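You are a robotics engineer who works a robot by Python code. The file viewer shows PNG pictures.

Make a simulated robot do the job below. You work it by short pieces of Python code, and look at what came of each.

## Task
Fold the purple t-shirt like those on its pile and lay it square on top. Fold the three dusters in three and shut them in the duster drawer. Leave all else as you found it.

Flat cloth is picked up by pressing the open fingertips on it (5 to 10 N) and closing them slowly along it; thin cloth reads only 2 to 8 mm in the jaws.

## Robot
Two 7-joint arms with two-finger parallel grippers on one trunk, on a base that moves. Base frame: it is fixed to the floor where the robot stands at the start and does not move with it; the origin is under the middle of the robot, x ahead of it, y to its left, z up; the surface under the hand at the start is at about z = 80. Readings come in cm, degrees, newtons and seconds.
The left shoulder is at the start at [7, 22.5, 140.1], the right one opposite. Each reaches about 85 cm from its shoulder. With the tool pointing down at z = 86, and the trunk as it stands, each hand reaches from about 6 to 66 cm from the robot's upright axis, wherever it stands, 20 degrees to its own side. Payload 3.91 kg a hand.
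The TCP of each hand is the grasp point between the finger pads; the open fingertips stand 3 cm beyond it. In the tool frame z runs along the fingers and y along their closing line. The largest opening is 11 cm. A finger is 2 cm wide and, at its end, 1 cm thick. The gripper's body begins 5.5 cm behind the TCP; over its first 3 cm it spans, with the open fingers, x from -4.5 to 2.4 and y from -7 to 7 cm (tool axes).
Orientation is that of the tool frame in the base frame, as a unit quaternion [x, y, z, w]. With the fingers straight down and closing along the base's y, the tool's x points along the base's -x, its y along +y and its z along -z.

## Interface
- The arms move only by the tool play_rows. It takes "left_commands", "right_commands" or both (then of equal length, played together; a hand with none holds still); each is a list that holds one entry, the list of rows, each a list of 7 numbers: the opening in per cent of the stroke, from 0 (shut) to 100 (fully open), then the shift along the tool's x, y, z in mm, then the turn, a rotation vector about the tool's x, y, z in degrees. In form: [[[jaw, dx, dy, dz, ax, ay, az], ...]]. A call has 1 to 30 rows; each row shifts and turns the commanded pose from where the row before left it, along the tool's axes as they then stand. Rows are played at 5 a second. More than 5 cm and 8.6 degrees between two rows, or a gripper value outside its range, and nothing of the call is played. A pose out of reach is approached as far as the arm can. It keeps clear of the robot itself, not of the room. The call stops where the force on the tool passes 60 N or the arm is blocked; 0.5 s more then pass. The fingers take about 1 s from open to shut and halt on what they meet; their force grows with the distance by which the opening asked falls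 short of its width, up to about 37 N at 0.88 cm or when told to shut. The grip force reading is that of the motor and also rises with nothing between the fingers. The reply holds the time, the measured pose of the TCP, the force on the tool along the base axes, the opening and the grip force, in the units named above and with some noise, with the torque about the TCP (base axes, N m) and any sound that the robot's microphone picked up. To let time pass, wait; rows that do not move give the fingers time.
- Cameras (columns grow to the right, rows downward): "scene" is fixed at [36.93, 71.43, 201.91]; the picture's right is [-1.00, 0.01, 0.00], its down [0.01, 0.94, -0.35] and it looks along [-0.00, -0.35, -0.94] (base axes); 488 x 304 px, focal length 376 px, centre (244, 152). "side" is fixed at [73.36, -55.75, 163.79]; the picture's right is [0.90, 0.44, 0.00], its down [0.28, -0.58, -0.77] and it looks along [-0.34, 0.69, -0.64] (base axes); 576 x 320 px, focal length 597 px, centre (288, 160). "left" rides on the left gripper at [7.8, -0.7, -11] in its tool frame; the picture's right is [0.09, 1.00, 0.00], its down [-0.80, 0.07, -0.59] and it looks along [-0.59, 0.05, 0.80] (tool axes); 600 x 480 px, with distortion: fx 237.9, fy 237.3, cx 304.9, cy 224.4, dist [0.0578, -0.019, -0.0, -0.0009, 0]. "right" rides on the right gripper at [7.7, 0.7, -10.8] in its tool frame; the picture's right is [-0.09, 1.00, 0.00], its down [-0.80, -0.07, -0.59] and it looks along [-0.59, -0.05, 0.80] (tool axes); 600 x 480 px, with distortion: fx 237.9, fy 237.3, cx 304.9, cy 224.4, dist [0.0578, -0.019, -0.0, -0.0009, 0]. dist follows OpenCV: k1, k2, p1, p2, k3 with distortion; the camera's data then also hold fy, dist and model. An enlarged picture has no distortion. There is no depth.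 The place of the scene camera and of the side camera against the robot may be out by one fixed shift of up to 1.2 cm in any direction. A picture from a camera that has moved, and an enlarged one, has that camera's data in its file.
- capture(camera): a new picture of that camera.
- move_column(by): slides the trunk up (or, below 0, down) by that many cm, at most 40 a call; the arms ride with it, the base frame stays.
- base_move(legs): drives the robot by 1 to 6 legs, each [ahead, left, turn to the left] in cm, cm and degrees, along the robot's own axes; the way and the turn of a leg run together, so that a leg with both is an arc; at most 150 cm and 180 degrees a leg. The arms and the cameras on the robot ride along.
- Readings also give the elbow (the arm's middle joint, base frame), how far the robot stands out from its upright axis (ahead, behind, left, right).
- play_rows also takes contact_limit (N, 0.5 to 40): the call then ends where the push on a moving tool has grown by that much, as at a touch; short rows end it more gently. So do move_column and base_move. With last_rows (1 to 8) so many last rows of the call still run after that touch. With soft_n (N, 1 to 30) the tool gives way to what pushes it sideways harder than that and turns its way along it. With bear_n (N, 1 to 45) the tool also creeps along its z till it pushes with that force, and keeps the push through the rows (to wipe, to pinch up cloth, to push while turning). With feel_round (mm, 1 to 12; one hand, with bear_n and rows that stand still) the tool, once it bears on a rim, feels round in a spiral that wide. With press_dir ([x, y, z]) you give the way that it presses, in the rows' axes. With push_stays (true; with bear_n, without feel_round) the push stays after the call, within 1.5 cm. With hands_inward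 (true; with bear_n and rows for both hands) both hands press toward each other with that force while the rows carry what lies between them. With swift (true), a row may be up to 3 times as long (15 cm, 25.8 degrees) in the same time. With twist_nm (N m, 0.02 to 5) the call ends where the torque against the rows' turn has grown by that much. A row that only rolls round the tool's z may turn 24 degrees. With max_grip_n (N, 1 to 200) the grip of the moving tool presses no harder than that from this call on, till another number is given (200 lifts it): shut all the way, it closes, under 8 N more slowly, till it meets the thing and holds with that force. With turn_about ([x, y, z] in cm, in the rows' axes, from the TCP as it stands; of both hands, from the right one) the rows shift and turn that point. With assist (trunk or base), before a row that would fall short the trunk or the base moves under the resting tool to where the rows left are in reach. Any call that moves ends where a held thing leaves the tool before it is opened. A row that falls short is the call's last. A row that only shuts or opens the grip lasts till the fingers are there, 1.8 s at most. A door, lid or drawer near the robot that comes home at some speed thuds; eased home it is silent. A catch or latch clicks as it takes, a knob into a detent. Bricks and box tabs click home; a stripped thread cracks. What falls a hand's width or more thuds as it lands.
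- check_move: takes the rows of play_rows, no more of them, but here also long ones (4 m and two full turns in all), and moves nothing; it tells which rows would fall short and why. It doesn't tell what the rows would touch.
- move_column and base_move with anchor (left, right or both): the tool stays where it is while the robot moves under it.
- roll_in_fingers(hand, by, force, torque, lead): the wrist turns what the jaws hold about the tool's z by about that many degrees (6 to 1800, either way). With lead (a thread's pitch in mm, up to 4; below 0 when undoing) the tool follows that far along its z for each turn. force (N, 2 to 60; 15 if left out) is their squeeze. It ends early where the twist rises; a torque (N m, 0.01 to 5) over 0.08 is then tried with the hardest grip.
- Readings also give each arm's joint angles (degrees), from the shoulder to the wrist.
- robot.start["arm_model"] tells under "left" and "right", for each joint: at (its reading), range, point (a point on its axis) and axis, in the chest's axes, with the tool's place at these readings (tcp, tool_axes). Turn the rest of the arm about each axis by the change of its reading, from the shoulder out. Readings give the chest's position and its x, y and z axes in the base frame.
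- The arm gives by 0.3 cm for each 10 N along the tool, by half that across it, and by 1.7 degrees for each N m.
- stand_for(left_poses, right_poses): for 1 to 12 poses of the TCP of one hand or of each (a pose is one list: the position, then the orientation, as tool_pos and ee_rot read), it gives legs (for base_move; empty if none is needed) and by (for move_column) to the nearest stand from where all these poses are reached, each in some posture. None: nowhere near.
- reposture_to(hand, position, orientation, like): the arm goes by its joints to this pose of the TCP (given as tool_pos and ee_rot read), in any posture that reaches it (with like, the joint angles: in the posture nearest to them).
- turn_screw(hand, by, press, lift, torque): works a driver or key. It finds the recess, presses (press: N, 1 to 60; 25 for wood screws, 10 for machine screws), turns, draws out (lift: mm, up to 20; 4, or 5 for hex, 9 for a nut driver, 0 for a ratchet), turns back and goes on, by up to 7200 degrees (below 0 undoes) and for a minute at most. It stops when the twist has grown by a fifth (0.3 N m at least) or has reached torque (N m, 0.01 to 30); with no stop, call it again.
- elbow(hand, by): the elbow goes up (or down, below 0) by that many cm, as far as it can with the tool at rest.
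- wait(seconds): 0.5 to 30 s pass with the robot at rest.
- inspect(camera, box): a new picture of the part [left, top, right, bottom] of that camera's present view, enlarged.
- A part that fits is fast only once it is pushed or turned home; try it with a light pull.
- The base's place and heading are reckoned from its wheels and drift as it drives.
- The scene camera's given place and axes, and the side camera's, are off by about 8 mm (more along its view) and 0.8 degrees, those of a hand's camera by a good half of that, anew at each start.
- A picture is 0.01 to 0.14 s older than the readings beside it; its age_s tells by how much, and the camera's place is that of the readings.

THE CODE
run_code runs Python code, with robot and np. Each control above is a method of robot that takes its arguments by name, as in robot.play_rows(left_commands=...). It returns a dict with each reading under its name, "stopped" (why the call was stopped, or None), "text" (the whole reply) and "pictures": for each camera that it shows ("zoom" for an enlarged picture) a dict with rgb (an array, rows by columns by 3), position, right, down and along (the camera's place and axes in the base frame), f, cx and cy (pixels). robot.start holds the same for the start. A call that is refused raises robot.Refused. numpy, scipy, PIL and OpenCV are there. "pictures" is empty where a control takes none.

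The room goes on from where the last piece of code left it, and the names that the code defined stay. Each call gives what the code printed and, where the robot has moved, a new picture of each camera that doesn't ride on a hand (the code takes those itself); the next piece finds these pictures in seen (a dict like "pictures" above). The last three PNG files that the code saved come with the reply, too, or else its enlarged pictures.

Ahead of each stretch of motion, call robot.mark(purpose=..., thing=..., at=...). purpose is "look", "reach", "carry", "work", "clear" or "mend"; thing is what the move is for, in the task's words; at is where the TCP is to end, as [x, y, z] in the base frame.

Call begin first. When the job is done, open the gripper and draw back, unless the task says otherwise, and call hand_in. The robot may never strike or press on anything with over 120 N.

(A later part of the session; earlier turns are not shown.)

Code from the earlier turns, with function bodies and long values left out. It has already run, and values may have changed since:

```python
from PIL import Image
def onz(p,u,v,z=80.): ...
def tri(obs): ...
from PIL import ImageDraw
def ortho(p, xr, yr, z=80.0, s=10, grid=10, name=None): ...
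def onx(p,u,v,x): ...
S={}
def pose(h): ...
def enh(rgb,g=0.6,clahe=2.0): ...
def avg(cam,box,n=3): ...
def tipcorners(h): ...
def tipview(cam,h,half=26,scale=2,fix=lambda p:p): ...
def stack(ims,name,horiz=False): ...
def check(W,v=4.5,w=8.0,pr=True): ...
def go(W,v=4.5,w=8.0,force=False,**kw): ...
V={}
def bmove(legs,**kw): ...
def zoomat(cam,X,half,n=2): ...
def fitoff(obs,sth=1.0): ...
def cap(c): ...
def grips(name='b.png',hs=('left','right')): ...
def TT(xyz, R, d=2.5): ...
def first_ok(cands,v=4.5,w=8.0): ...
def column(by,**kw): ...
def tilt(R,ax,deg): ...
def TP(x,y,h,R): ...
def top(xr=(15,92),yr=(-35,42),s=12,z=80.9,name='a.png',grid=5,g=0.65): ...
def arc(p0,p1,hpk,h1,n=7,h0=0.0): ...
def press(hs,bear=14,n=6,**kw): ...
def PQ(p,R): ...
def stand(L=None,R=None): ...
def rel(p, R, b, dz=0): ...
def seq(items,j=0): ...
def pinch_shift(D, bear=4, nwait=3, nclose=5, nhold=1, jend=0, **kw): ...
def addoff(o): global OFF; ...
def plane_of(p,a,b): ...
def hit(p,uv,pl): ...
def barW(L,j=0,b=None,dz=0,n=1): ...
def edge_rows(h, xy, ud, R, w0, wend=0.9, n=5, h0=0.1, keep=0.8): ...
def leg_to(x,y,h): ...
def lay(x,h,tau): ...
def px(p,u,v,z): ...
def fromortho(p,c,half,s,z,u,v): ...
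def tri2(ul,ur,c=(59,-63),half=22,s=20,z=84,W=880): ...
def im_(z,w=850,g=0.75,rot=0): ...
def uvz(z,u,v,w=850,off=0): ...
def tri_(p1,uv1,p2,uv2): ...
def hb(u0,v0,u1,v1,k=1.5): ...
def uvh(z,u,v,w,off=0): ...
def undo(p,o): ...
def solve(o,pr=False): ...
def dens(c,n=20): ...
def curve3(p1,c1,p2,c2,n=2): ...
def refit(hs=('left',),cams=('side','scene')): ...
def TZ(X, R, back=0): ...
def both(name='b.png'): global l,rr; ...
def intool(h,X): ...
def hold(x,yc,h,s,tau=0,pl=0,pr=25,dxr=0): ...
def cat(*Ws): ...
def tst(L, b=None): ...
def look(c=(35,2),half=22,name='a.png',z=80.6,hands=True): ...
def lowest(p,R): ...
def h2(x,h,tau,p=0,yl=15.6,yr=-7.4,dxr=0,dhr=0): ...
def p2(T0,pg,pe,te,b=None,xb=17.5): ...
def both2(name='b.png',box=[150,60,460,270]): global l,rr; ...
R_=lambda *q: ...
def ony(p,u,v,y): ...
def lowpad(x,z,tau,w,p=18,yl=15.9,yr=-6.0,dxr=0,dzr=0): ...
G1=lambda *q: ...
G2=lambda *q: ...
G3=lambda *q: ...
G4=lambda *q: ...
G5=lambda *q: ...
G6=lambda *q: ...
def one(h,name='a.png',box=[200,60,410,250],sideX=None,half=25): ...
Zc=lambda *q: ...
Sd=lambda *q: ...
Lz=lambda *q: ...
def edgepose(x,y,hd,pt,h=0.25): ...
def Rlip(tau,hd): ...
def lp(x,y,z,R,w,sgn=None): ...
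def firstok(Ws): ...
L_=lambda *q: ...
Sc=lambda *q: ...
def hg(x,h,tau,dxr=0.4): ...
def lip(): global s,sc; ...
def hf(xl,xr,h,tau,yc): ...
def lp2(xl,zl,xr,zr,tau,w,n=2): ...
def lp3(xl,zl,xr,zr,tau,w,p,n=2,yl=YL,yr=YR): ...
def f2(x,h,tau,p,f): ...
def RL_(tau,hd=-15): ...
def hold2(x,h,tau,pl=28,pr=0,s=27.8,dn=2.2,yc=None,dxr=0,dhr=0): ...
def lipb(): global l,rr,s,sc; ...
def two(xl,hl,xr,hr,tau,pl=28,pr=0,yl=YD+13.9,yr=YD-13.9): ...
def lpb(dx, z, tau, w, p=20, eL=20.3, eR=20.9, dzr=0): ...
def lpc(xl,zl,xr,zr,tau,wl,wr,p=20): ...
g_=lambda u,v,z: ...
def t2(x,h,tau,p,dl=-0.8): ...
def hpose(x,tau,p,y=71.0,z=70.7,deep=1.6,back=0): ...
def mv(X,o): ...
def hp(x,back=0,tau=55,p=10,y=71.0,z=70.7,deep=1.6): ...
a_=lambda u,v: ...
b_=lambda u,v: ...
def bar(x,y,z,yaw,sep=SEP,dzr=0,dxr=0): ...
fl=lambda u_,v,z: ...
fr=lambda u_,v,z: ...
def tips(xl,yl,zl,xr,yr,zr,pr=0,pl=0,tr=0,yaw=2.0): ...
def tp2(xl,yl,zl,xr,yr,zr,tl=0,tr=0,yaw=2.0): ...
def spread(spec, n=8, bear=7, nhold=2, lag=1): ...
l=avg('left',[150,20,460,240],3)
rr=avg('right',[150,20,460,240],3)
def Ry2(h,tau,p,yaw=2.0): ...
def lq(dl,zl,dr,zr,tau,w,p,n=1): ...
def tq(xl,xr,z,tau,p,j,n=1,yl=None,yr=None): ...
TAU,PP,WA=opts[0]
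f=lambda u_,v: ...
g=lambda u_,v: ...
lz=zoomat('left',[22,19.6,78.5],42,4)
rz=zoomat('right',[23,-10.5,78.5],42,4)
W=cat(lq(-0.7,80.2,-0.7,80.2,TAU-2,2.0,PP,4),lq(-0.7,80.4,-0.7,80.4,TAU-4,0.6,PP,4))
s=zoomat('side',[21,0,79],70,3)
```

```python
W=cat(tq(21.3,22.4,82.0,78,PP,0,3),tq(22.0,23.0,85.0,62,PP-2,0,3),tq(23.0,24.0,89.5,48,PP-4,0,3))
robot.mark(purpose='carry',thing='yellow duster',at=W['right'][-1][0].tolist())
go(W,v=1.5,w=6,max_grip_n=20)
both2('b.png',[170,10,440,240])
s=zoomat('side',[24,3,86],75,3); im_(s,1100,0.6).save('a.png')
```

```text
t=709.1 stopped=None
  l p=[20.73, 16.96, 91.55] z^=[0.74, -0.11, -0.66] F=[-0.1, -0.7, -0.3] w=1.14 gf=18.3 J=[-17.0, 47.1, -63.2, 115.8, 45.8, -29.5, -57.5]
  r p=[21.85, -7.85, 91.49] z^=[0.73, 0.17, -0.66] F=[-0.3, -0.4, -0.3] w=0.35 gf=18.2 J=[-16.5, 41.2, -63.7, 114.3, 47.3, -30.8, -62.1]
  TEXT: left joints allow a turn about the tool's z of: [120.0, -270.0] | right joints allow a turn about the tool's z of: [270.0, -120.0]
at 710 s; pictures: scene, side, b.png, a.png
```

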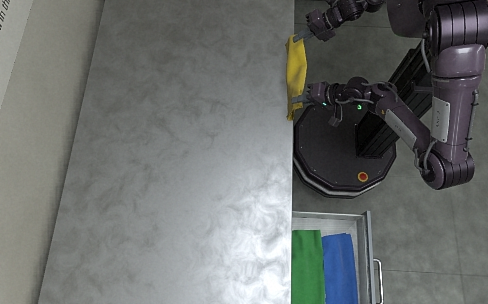

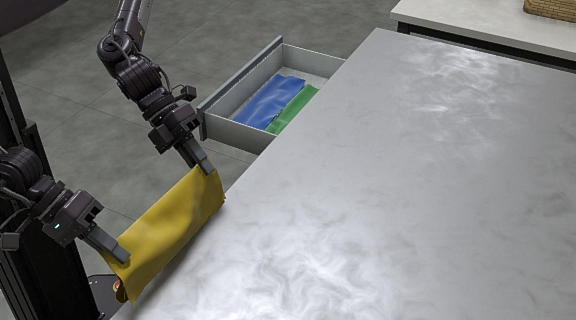

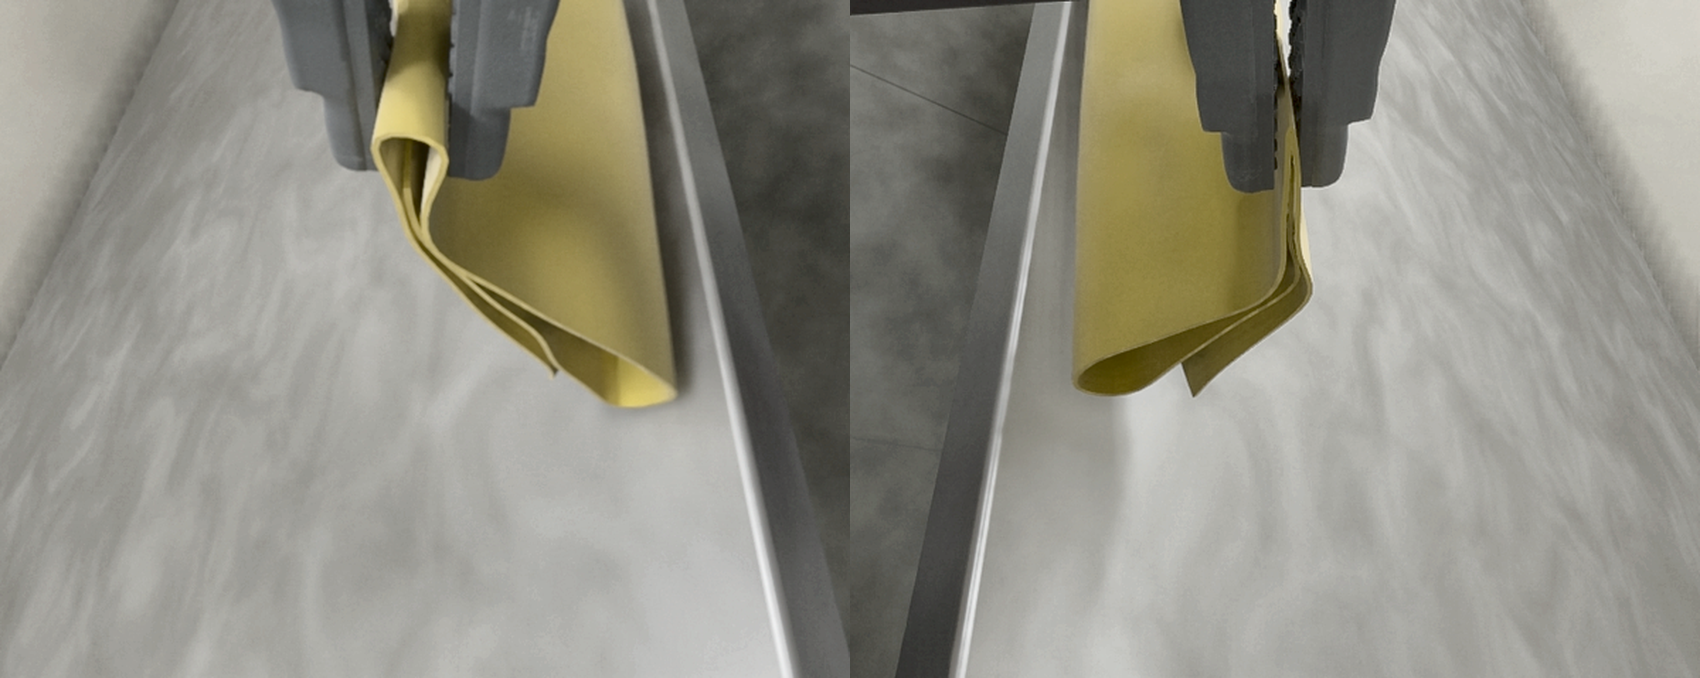

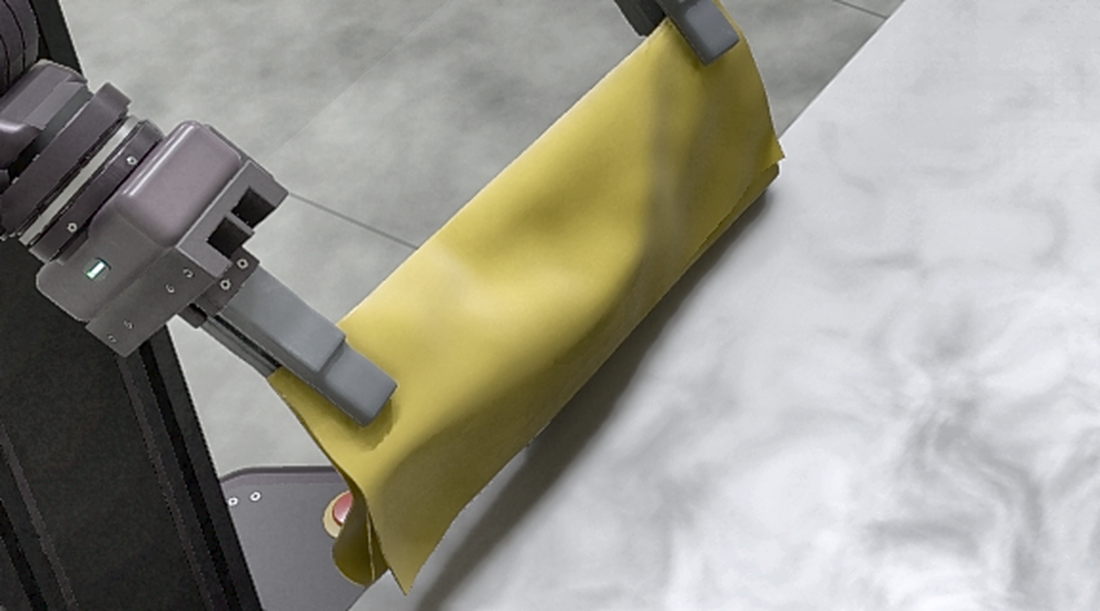

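```python
W=tq(17.0,17.85,90.0,40,5,0,3)
robot.mark(purpose='carry',thing='yellow duster',at=[10,57.5,73])
go(W,v=2.0,w=6)
bmove([leg_to(-11.9,66.4,2.2)])
print(S['stands out'],S['left_elbow'],S['right_elbow'])
both2('b.png',[60,0,540,290])
s=zoomat('side',[10,70,77],75,3); sc=zoomat('scene',[8,64,70],42,3); stack([im_(s,1000,0.55),im_(sc,700,0.55)],'a.png',True)
```

```text
t=710.8 stopped=None
  l p=[15.06, 16.81, 92.26] z^=[0.64, -0.07, -0.77] F=[-0.8, 0.0, -0.2] w=1.14 gf=18.4 J=[-22.7, 47.9, -65.2, 122.4, 52.1, -36.8, -63.6]
  r p=[15.89, -7.63, 92.3] z^=[0.64, 0.11, -0.76] F=[-0.2, 0.4, 1.0] w=0.35 gf=18.3 J=[-22.5, 40.0, -66.5, 120.3, 56.1, -36.9, -70.9]
  TEXT: left joints allow a turn about the tool's z of: [120.0, -270.0] | right joints allow a turn about the tool's z of: [280.0, -110.0]
t=714.8 stopped=None
  l p=[13.01, 82.07, 92.31] z^=[0.64, -0.06, -0.77] F=[0.1, 0.8, 1.6] w=1.14 gf=18.7 J=[-22.7, 47.9, -65.2, 122.5, 52.3, -36.8, -63.8]
  r p=[13.92, 57.61, 92.22] z^=[0.64, 0.12, -0.76] F=[-0.5, -1.2, -2.8] w=0.35 gf=17.9 J=[-22.5, 40.0, -66.5, 120.1, 56.1, -36.8, -70.8]
  base [-11.66, 67.21, 2.6] chest [-11.49, 67.08, 140.09]
[28.0, 26.0, 51.0, 48.0] [-13.9, 110.6, 120.0] [-11.4, 26.7, 117.5]
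at 715 s; pictures: scene, side, b.png, a.png
```

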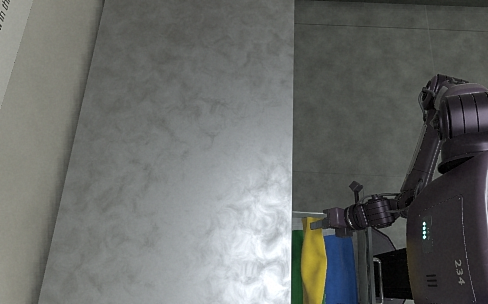

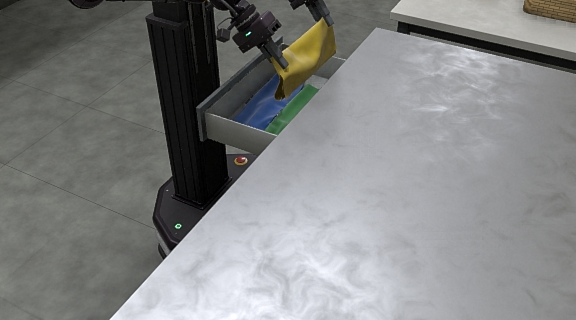

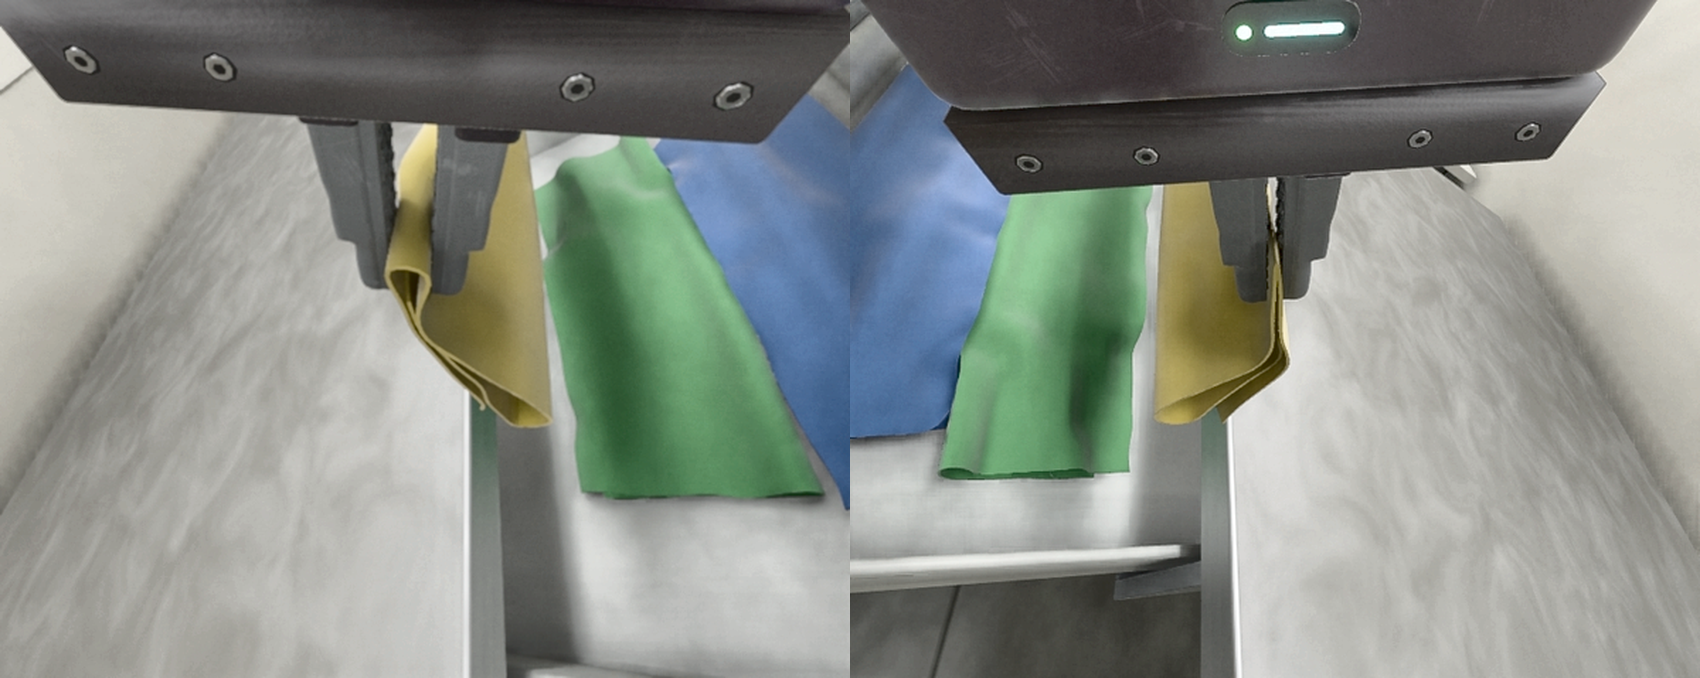

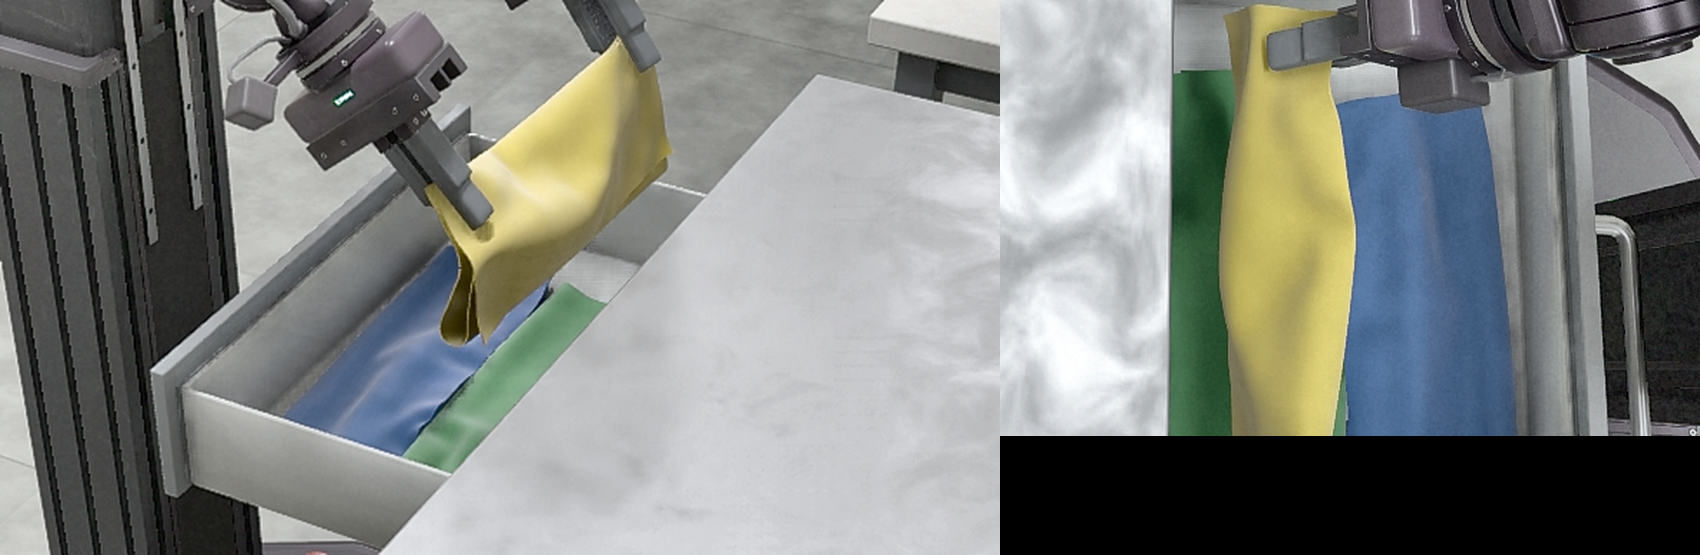

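```python
fl=lambda u_,v,z: onz(l,*uvh(l,u_,v,850),z=z).round(1); fr=lambda u_,v,z: onz(rr,*uvh(rr,u_,v,850,850),z=z).round(1)
print('L green',fl(581,491,67.6),fl(823,493,67.4),'edge',fl(467,440,80.2),fl(467,670,80.2),'lower edge',fl(497,440,77.2),fl(505,670,77.2))
print('R green',fr(1129,471,67.4),fr(940,474,67.4),'edge',fr(1231,440,80.2),fr(1238,670,80.2),'lower edge',fr(1202,440,77.2),fr(1201,670,77.2),'wall',fr(860,568,74.8),fr(1190,550,74.8))
print('hang R',tri([(rr,*uvh(rr,1180,423,850,850)),(s,*uvz(s,455,346,1000))])[0].round(1),tri([(rr,*uvh(rr,1226,422,850,850)),(s,*uvz(s,487,343,1000))])[0].round(1))
print(tipcorners('left').mean((0,1)).round(2),tipcorners('right').mean((0,1)).round(2))
im,zs,T=tipview('side','right',18,1); im2,zs2,T2=tipview('scene','right',12,1); im3,zs3,T3=tipview('side','left',16,1); stack([im,im2,im3],'a.png',True)
```

```text
L green [19.1 84.8 67.6] [ 6.9 84.9 67.4] edge [19.3 84.9 80.2] [18.9 92.8 80.2] lower edge [19.5 84.1 77.2] [19.1 92.8 77.2]
R green [21.4 56.8 67.4] [10.6 55.6 67.4] edge [20.8 55.4 80.2] [21.2 47.4 80.2] lower edge [21.  56.2 77.2] [21.5 47.4 77.2] wall [ 8.5 50.9 74.8] [22.1 51.7 74.8]
hang R [16.1 54.4 82.6] [18.2 54.7 83.2]
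[14.93 81.88 90.01] [15.83 57.96 89.93]
side right [[[299.0, 143.0], [268.0, 182.0], [243.0, 196.0], [274.0, 157.0]], [[308.0, 138.0], [276.0, 178.0], [302.0, 164.0], [333.0, 125.0]]]
scene right [[[253.0, 196.0], [246.0, 110.0], [274.0, 115.0], [282.0, 201.0]], [[243.0, 194.0], [236.0, 108.0], [207.0, 102.0], [214.0, 189.0]]]
side left [[[286.0, 164.0], [321.0, 139.0], [349.0, 123.0], [314.0, 148.0]], [[255.0, 181.0], [290.0, 157.0], [263.0, 172.0], [228.0, 197.0]]]
at 715 s; pictures: a.png
```

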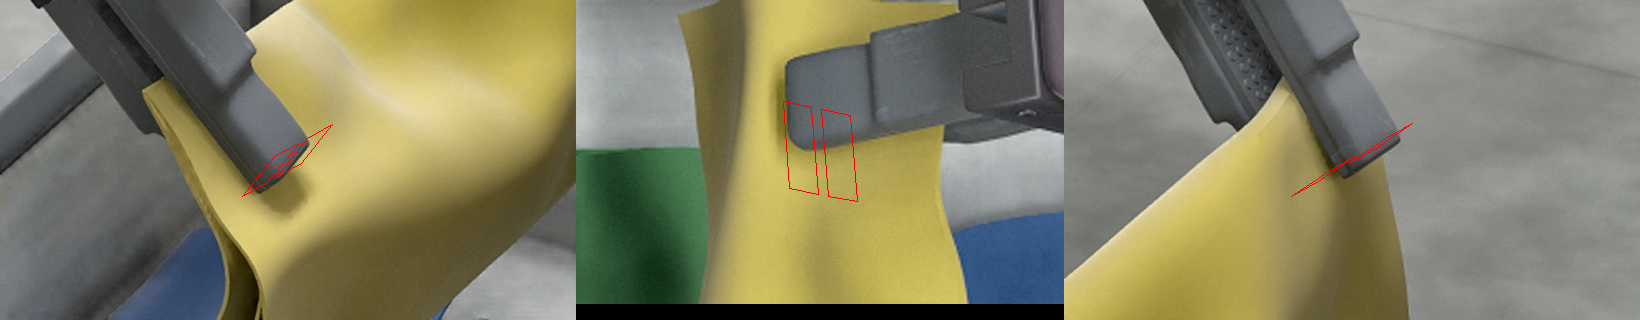

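```python
o=fitoff([(zs2,(786-576,60),T2[1][2]),(zs2,(792-576,147),T2[1][3]),(zs,(259,193),T[1][1])],sth=0.2); addoff(o)
def ty(xl,z,tau=40,dx=2.1,j=0,n=2):
    a,b=Ry2('left',tau,5,5),Ry2('right',tau,5,5); return {'left':[(TZ([xl,82.45,z],a),a,j,n)],'right':[(TZ([xl+dx,58.6,z],b),b,j,n)]}
W1=cat(ty(14.6,83,dx=1.6),ty(14.9,77.6,dx=1.9),ty(16.2,76.2))
W2=cat(ty(15.6,75.2),ty(13.6,74.2),ty(11.3,72.5),ty(9.8,70.5))
print(check(cat(W1,W2),v=2))
robot.mark(purpose='carry',thing='yellow duster',at=W2['right'][-1][0].tolist())
go(W1,v=2.0)
both2('b.png',[170,0,470,240]); b1=Image.open('b.png').copy()
go(W2,v=1.0,contact_limit=10)
both2('b.png',[150,0,470,240]); stack([b1,Image.open('b.png').copy()],'b.png')
s=zoomat('side',[10,70,72],56,3); sc=zoomat('scene',[8,64,70],36,3); stack([im_(s,1000,0.55),im_(sc,700,0.55)],'a.png',True)
```

```text
off [0.02 0.95 0.  ] res [0.03 0.01 0.03]
OFF [1.48 1.82 4.6 ]
CHECK: every row is in reach
True
t=717.7 stopped=None
  l p=[14.17, 82.63, 78.45] z^=[0.65, -0.03, -0.76] F=[1.3, 0.1, 1.1] w=1.14 gf=18.1 J=[-17.1, 34.5, -63.4, 91.0, 40.9, -25.0, -48.2]
  r p=[16.37, 58.28, 78.52] z^=[0.63, 0.14, -0.76] F=[1.3, 0.1, 0.8] w=0.35 gf=18.6 J=[-14.9, 30.1, -63.8, 89.4, 38.1, -25.4, -53.1]
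  TEXT: left joints allow a turn about the tool's z of: [170.0, -220.0] | right joints allow a turn about the tool's z of: [190.0, -180.0]
t=721.7 stopped=None
  l p=[7.85, 82.47, 72.86] z^=[0.65, -0.03, -0.76] F=[0.0, 1.4, 1.6] w=1.14 gf=17.5 J=[-20.1, 27.9, -65.8, 75.7, 44.1, -14.2, -44.4]
  r p=[9.96, 58.06, 72.79] z^=[0.62, 0.14, -0.77] F=[0.7, -1.5, 0.5] w=0.35 gf=17.7 J=[-17.9, 23.9, -66.5, 74.5, 41.4, -15.0, -50.1]
  TEXT: left joints allow a turn about the tool's z of: [180.0, -220.0] | right joints allow a turn about the tool's z of: [190.0, -180.0]
at 722 s; pictures: scene, side, b.png, a.png
```

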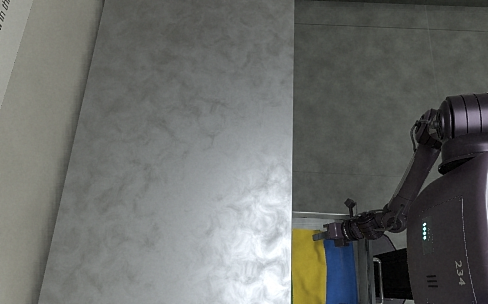

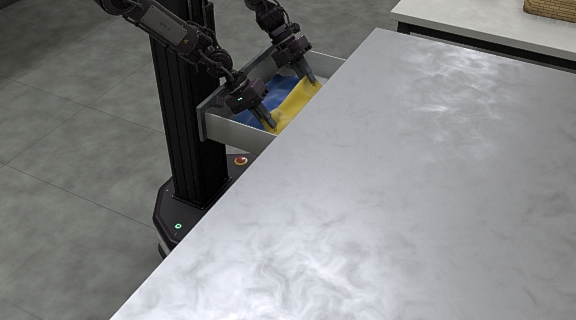

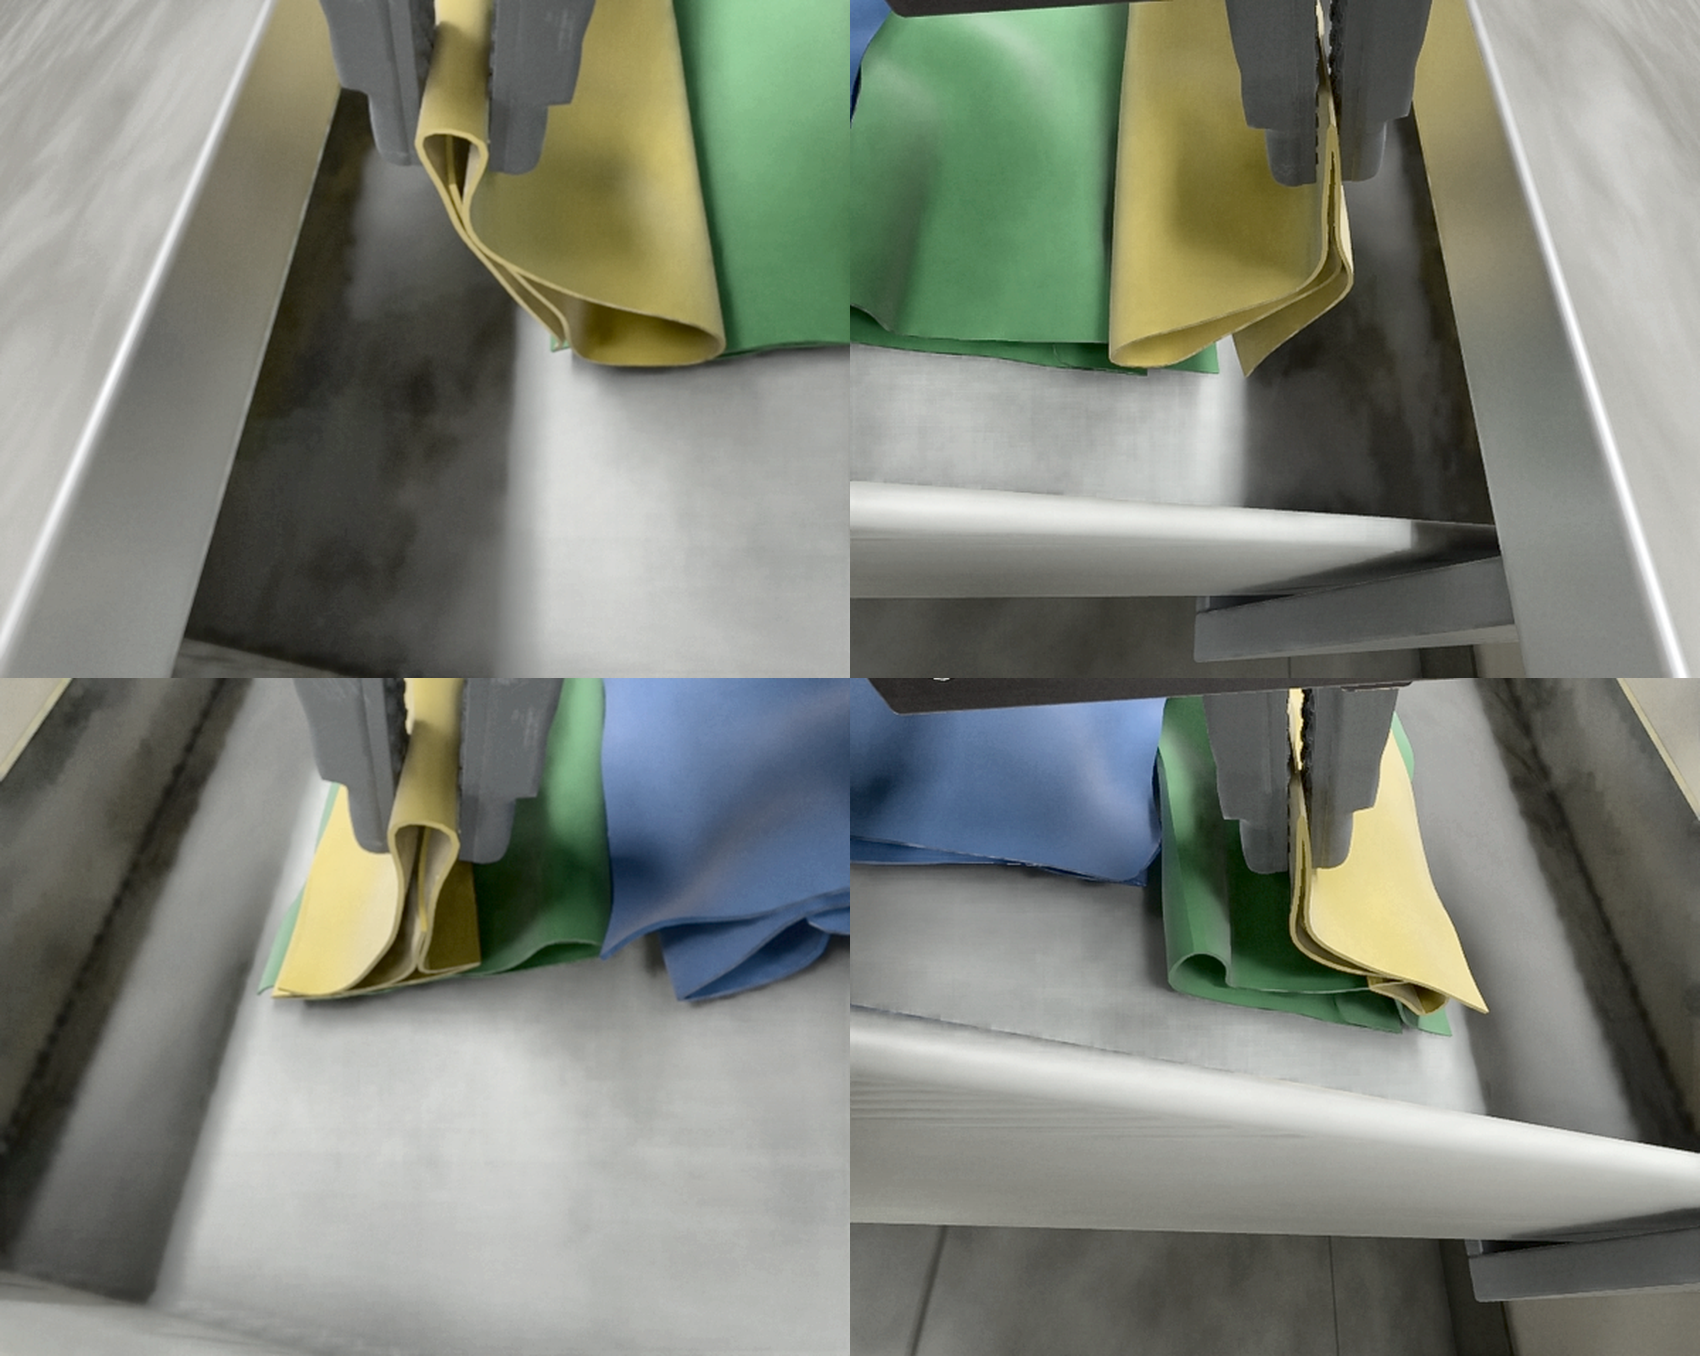

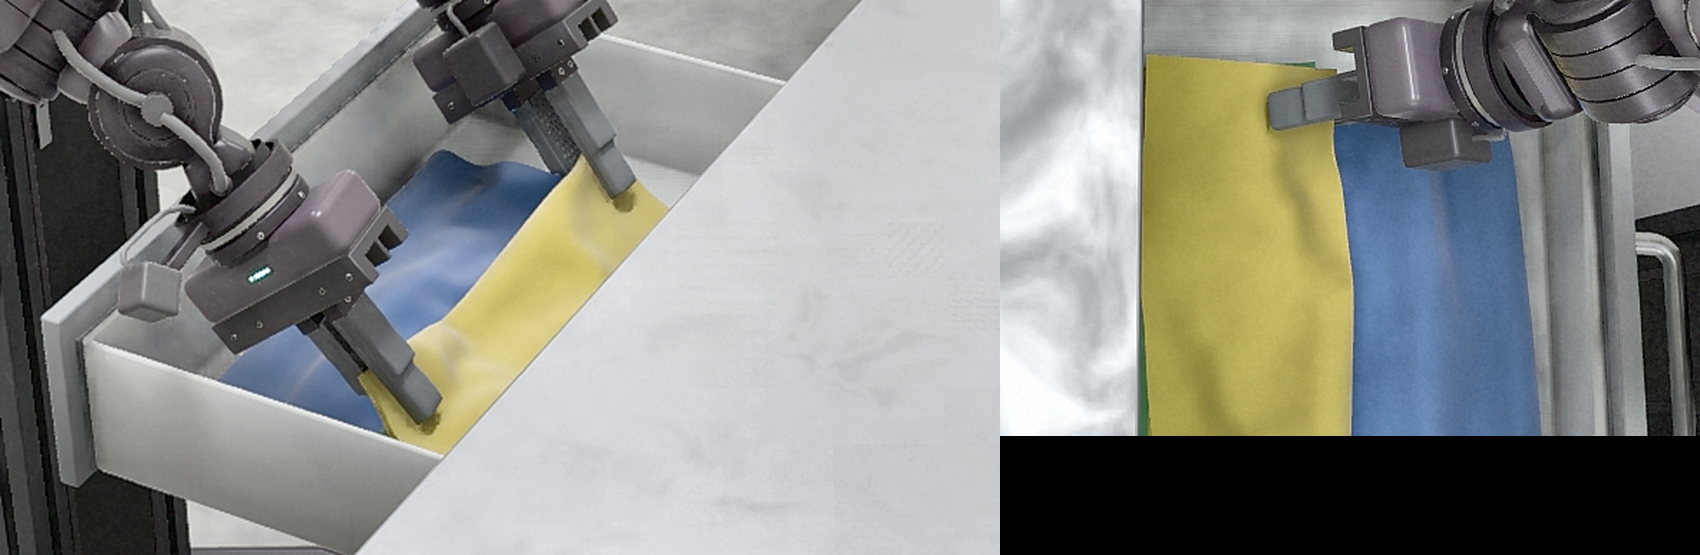

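```python
import inspect as _i
print(pose('left'),pose('right'))
```

```text
(array([ 7.85, 82.47, 72.86]), Rotation.from_matrix(array([[-0.03063195,  0.76242764,  0.64634804],
                            [ 0.99718691,  0.06756909, -0.03244501],
                            [-0.06841012,  0.64353595, -0.76235263]]))) (array([ 9.96, 58.06, 72.79]), Rotation.from_matrix(array([[ 0.14676208, -0.76741297,  0.62412998],
                            [-0.98717797, -0.07358911,  0.14164848],
                            [-0.06277371, -0.63691599, -0.76837327]])))
at 722 s; pictures: none, as the robot has not moved
```

```python
both2('b.png',[60,20,560,340])
z1=zoomat('scene',[10,71,68],50,2); z2=zoomat('side',[10,71,68],60,2)
stack([im_(z1,850,0.6),im_(z2,850,0.6)],'a.png',True)
print(S['left_force'],S['right_force'])
```

```text
[0.0, 1.4, 1.6] [0.7, -1.5, 0.5]
at 722 s; pictures: b.png, a.png
```

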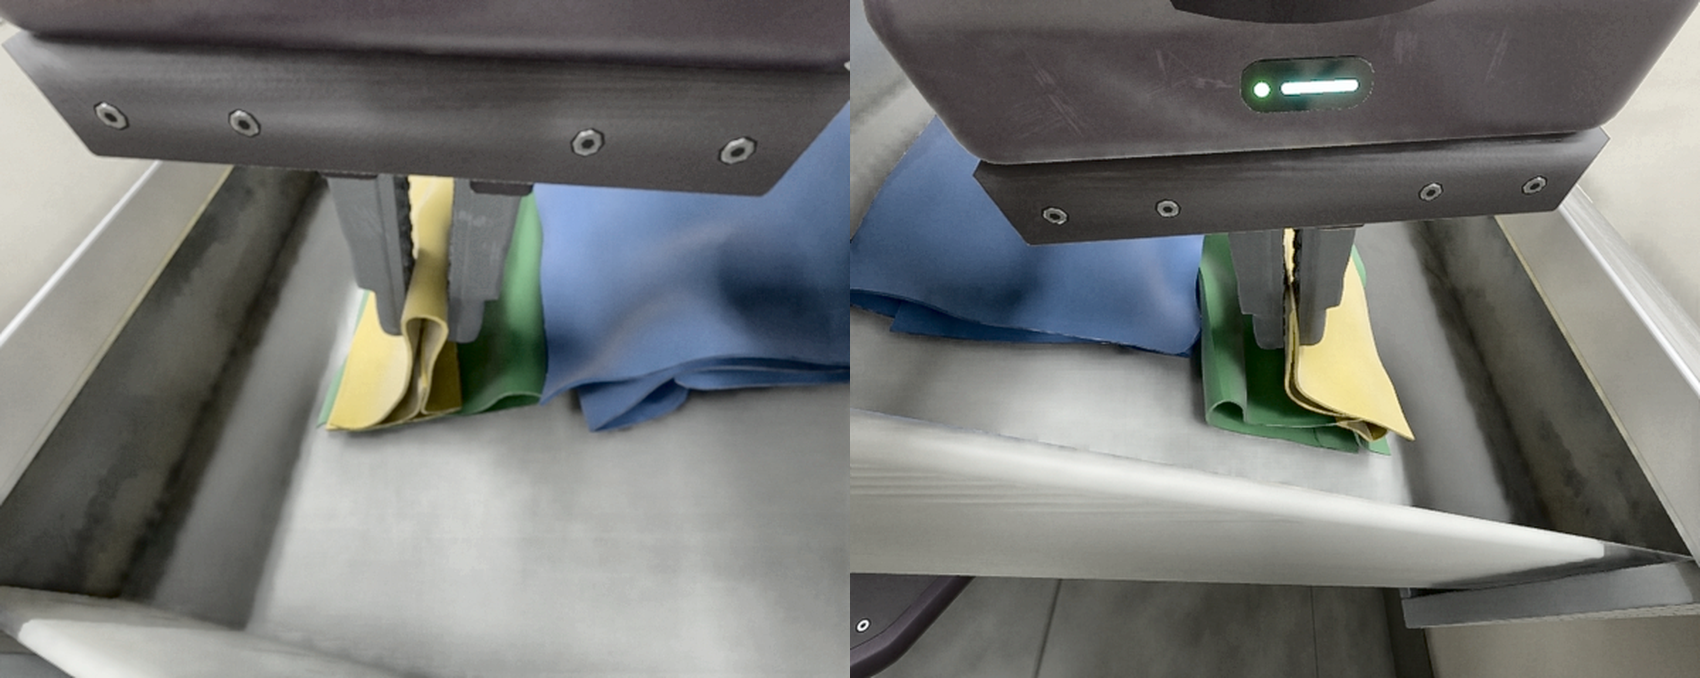

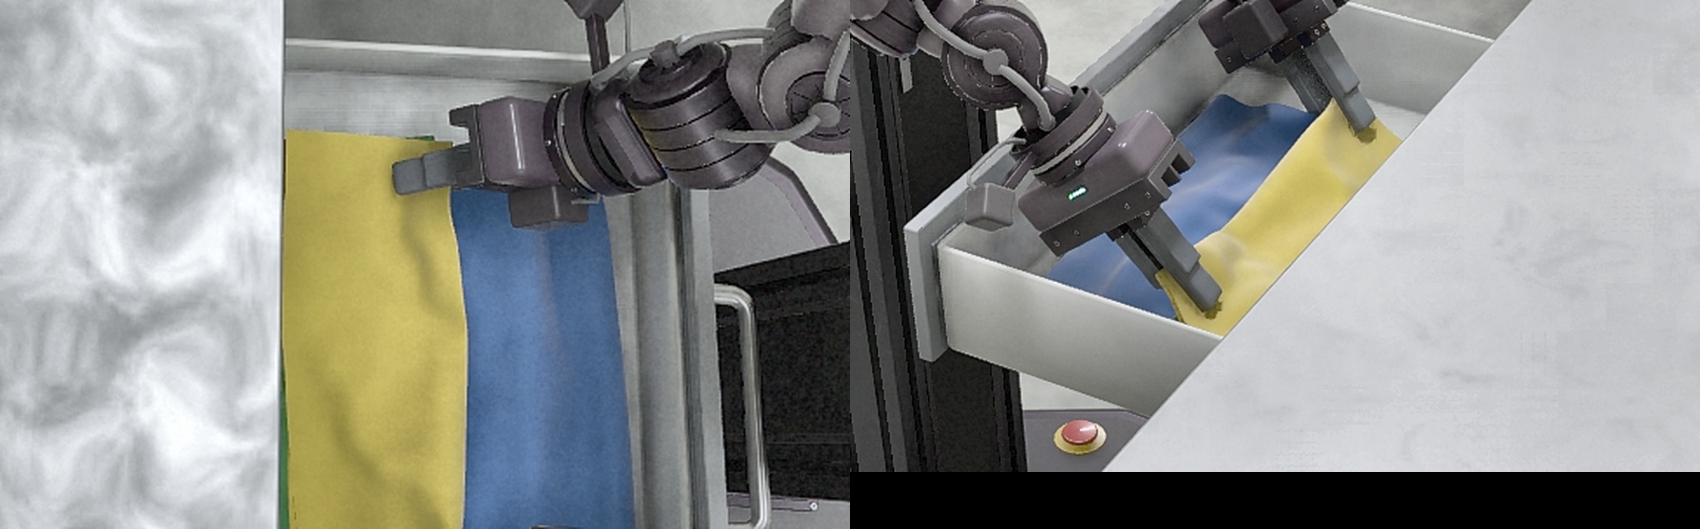

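```python
l=avg('left',[240,105,380,215],3); rr=avg('right',[190,105,330,215],3)
stack([im_(l,950,0.6,180),im_(rr,950,0.6,180)],'b.png',True)
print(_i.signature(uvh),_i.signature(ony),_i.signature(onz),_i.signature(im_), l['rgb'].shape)
```

```text
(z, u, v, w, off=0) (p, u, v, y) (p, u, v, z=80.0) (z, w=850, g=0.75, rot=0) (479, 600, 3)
at 722 s; pictures: b.png
```

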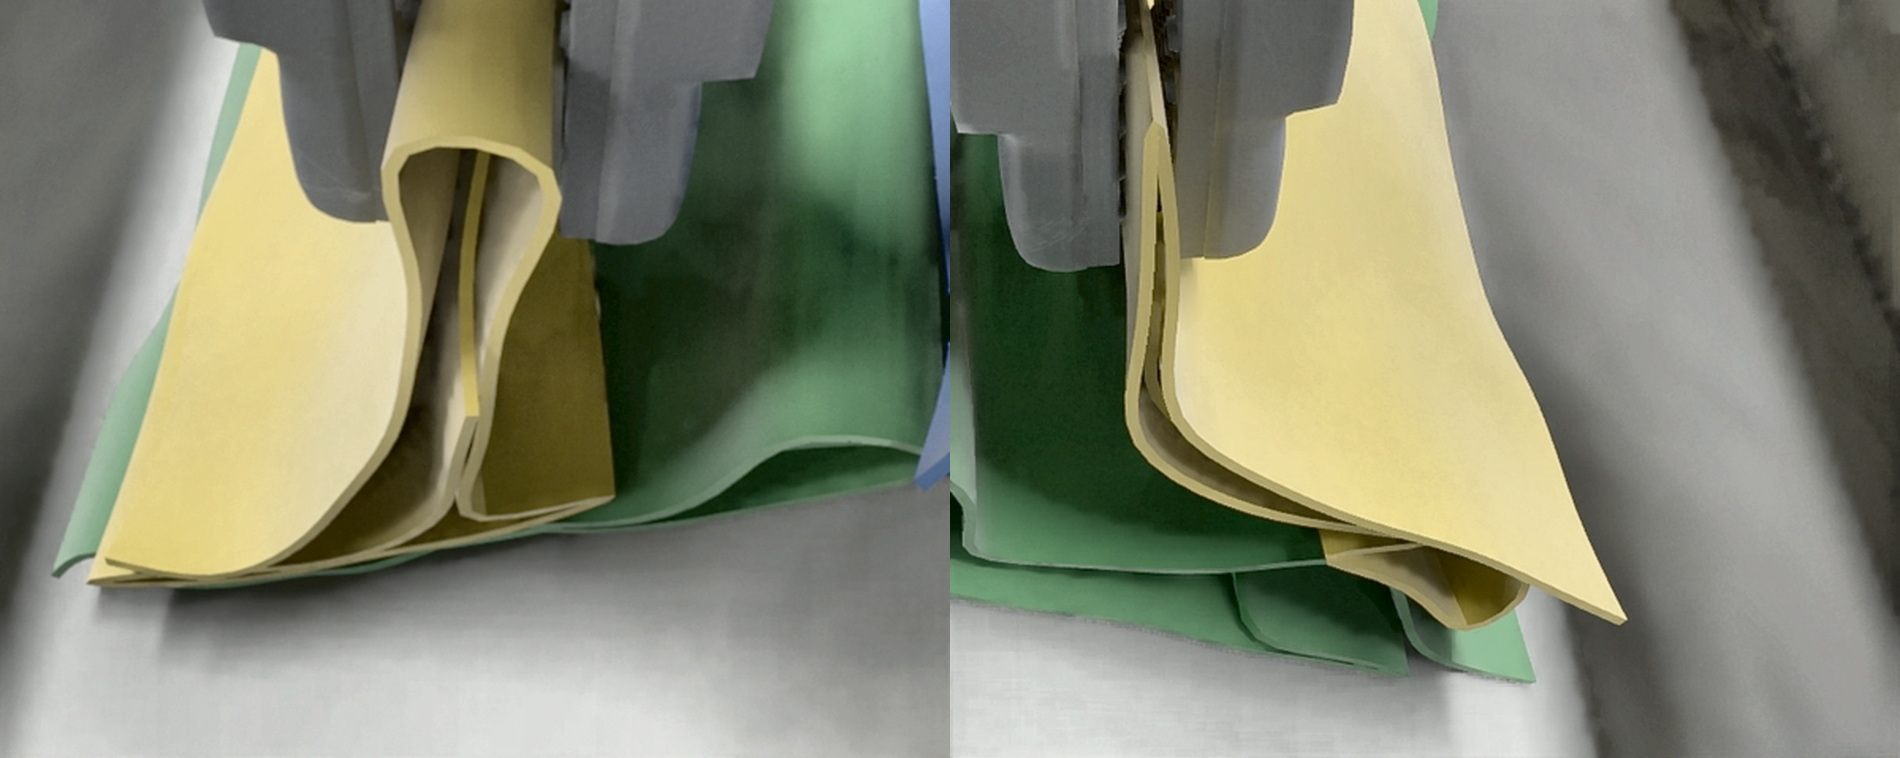

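```python
def P(z,u,v,off=0): return uvh(z,u,v,950,off)
for nm,(u,v) in dict(far=(88,582),topfree=(105,562),C=(613,496),greenfar=(55,572),greennear=(915,480)).items():
    print(nm,[np.round(onz(l,*P(l,u,v),zz),2).tolist() for zz in (67.1,67.5,68)])
def path(z,pts,y,off=0):
    X=np.array([ony(z,*P(z,u,v,off),y) for u,v in pts]); return X,np.linalg.norm(np.diff(X,axis=0),axis=1).sum()
topL=[(470,142),(400,152),(388,185),(412,290),(408,390),(385,455),(290,550),(240,572),(170,572),(105,562)]
botL=[(470,142),(535,160),(555,205),(505,310),(485,400),(463,495),(480,520),(613,496),(400,552),(200,582),(88,582)]
inL=[(88,582),(200,578),(390,545),(445,500),(470,418)]
for y in (84.8,85.3,85.8):
    print('y',y,[round(path(l,p,y)[1],1) for p in (topL,botL,inL)])
for p in (topL,botL,inL): print(path(l,p,85.3)[0][:,[0,2]].round(1).tolist())
topR=[(1157,125),(1172,300),(1172,400),(1200,440),(1300,500),(1450,550),(1625,618)]
botR=[(1157,125),(1140,300),(1132,420),(1170,475),(1280,520),(1420,545),(1325,562),(1400,590),(1460,627),(1520,600)]
for y in (55.5,56,56.5):
    print('y',y,[round(path(rr,p,y,950)[1],1) for p in (topR,botR)])
for p in (topR,botR): print(path(rr,p,56,950)[0][:,[0,2]].round(1).tolist())
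```

```text
far [[19.66, 84.66, 67.1], [19.05, 84.84, 67.5], [18.29, 85.07, 68.0]]
topfree [[19.4, 84.42, 67.1], [18.8, 84.61, 67.5], [18.06, 84.84, 68.0]]
C [[10.74, 84.52, 67.1], [10.41, 84.7, 67.5], [10.0, 84.93, 68.0]]
greenfar [[20.52, 84.46, 67.1], [19.89, 84.64, 67.5], [19.09, 84.88, 68.0]]
greennear [[7.27, 84.77, 67.1], [7.04, 84.95, 67.5], [6.76, 85.17, 68.0]]
y 84.8 [np.float64(13.6), np.float64(19.0), np.float64(9.7)]
y 85.3 [np.float64(12.4), np.float64(17.4), np.float64(8.8)]
y 85.8 [np.float64(11.2), np.float64(15.7), np.float64(8.0)]
[[6.5, 74.0], [7.0, 74.1], [7.4, 73.8], [8.3, 72.6], [9.6, 71.3], [10.8, 70.3], [13.8, 68.6], [15.1, 68.2], [16.0, 68.5], [16.6, 69.0]]
[[6.5, 74.0], [6.3, 73.6], [6.5, 73.1], [7.8, 72.1], [9.1, 70.9], [10.8, 69.3], [11.0, 68.7], [9.3, 68.8], [12.6, 68.2], [15.9, 68.1], [17.5, 68.5]]
[[17.5, 68.5], [15.8, 68.2], [12.5, 68.4], [11.0, 69.2], [9.5, 70.6]]
y 55.5 [np.float64(10.4), np.float64(11.9)]
y 56 [np.float64(11.2), np.float64(12.8)]
y 56.5 [np.float64(11.9), np.float64(13.7)]
[[9.7, 73.1], [11.3, 71.4], [12.3, 70.1], [13.0, 69.7], [14.6, 69.4], [16.6, 69.5], [19.4, 69.5]]
[[9.7, 73.1], [11.1, 71.2], [12.3, 69.6], [13.2, 69.0], [14.7, 69.0], [16.2, 69.4], [15.7, 68.5], [16.9, 68.5], [18.1, 68.2], [18.1, 69.1]]
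at 722 s; pictures: none, as the robot has not moved
```

```python
import os
print(os.listdir('.')); print(list(V.keys()))
p=robot.start['pictures']['scene']
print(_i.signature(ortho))
ortho(dict(p,rgb=enh(p['rgb'],0.7,1.0)),(0,95),(-45,115),z=80.3,s=8,grid=10,name='a.png');
```

```text
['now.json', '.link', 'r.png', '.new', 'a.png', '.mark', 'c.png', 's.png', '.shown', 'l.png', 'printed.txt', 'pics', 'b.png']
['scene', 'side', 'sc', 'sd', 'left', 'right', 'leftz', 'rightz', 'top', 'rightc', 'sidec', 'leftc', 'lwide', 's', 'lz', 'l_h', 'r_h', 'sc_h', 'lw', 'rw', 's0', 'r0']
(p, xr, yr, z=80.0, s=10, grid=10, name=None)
at 722 s; pictures: a.png
```

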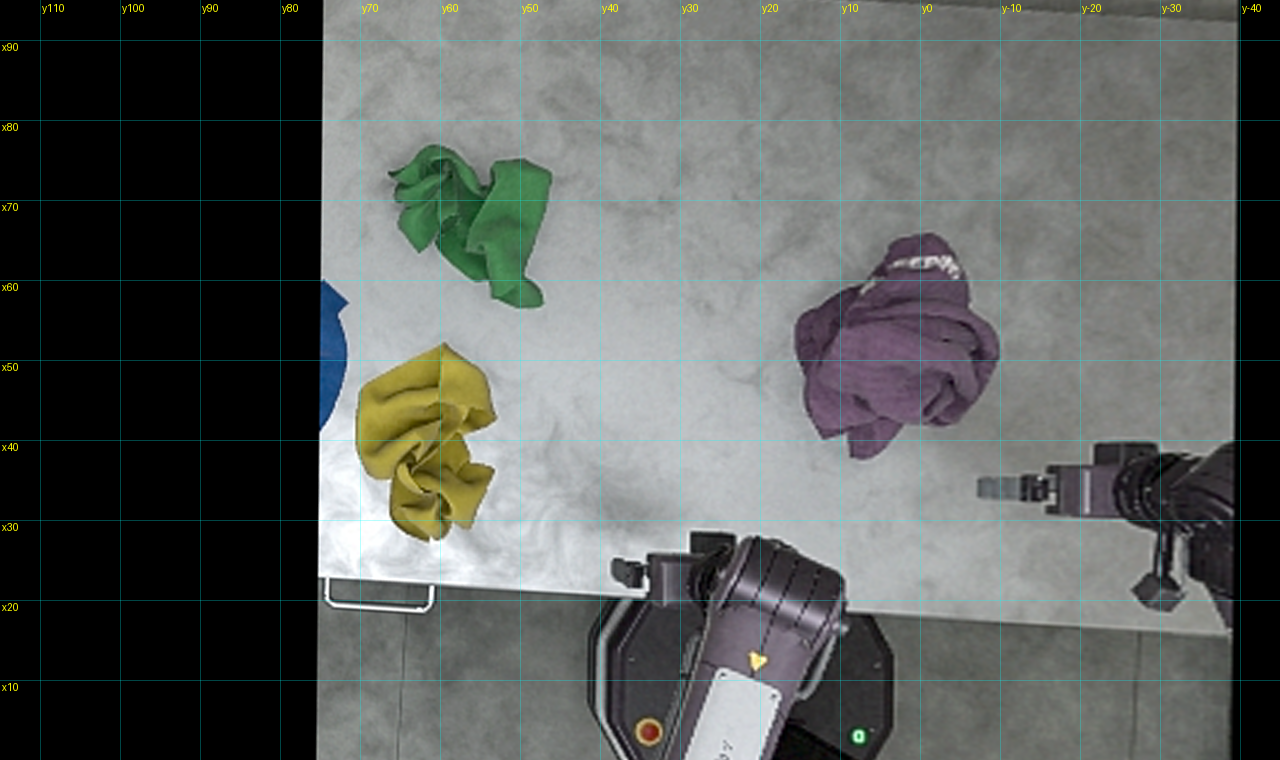

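```python
ks=[k for k in V if isinstance(V[k],dict) and 'rgb' in V[k]]
W_=Image.new('RGB',(5*380,5*290))
D=ImageDraw.Draw(W_)
for i,k in enumerate(ks):
    im=Image.fromarray(enh(V[k]['rgb'],0.7,1.0)); im.thumbnail((376,286)); W_.paste(im,((i%5)*380,(i//5)*290)); D.text(((i%5)*380+4,(i//5)*290+4),k,fill=(255,0,0))
W_.save('a.png')
```

```text
at 722 s; pictures: a.png
```

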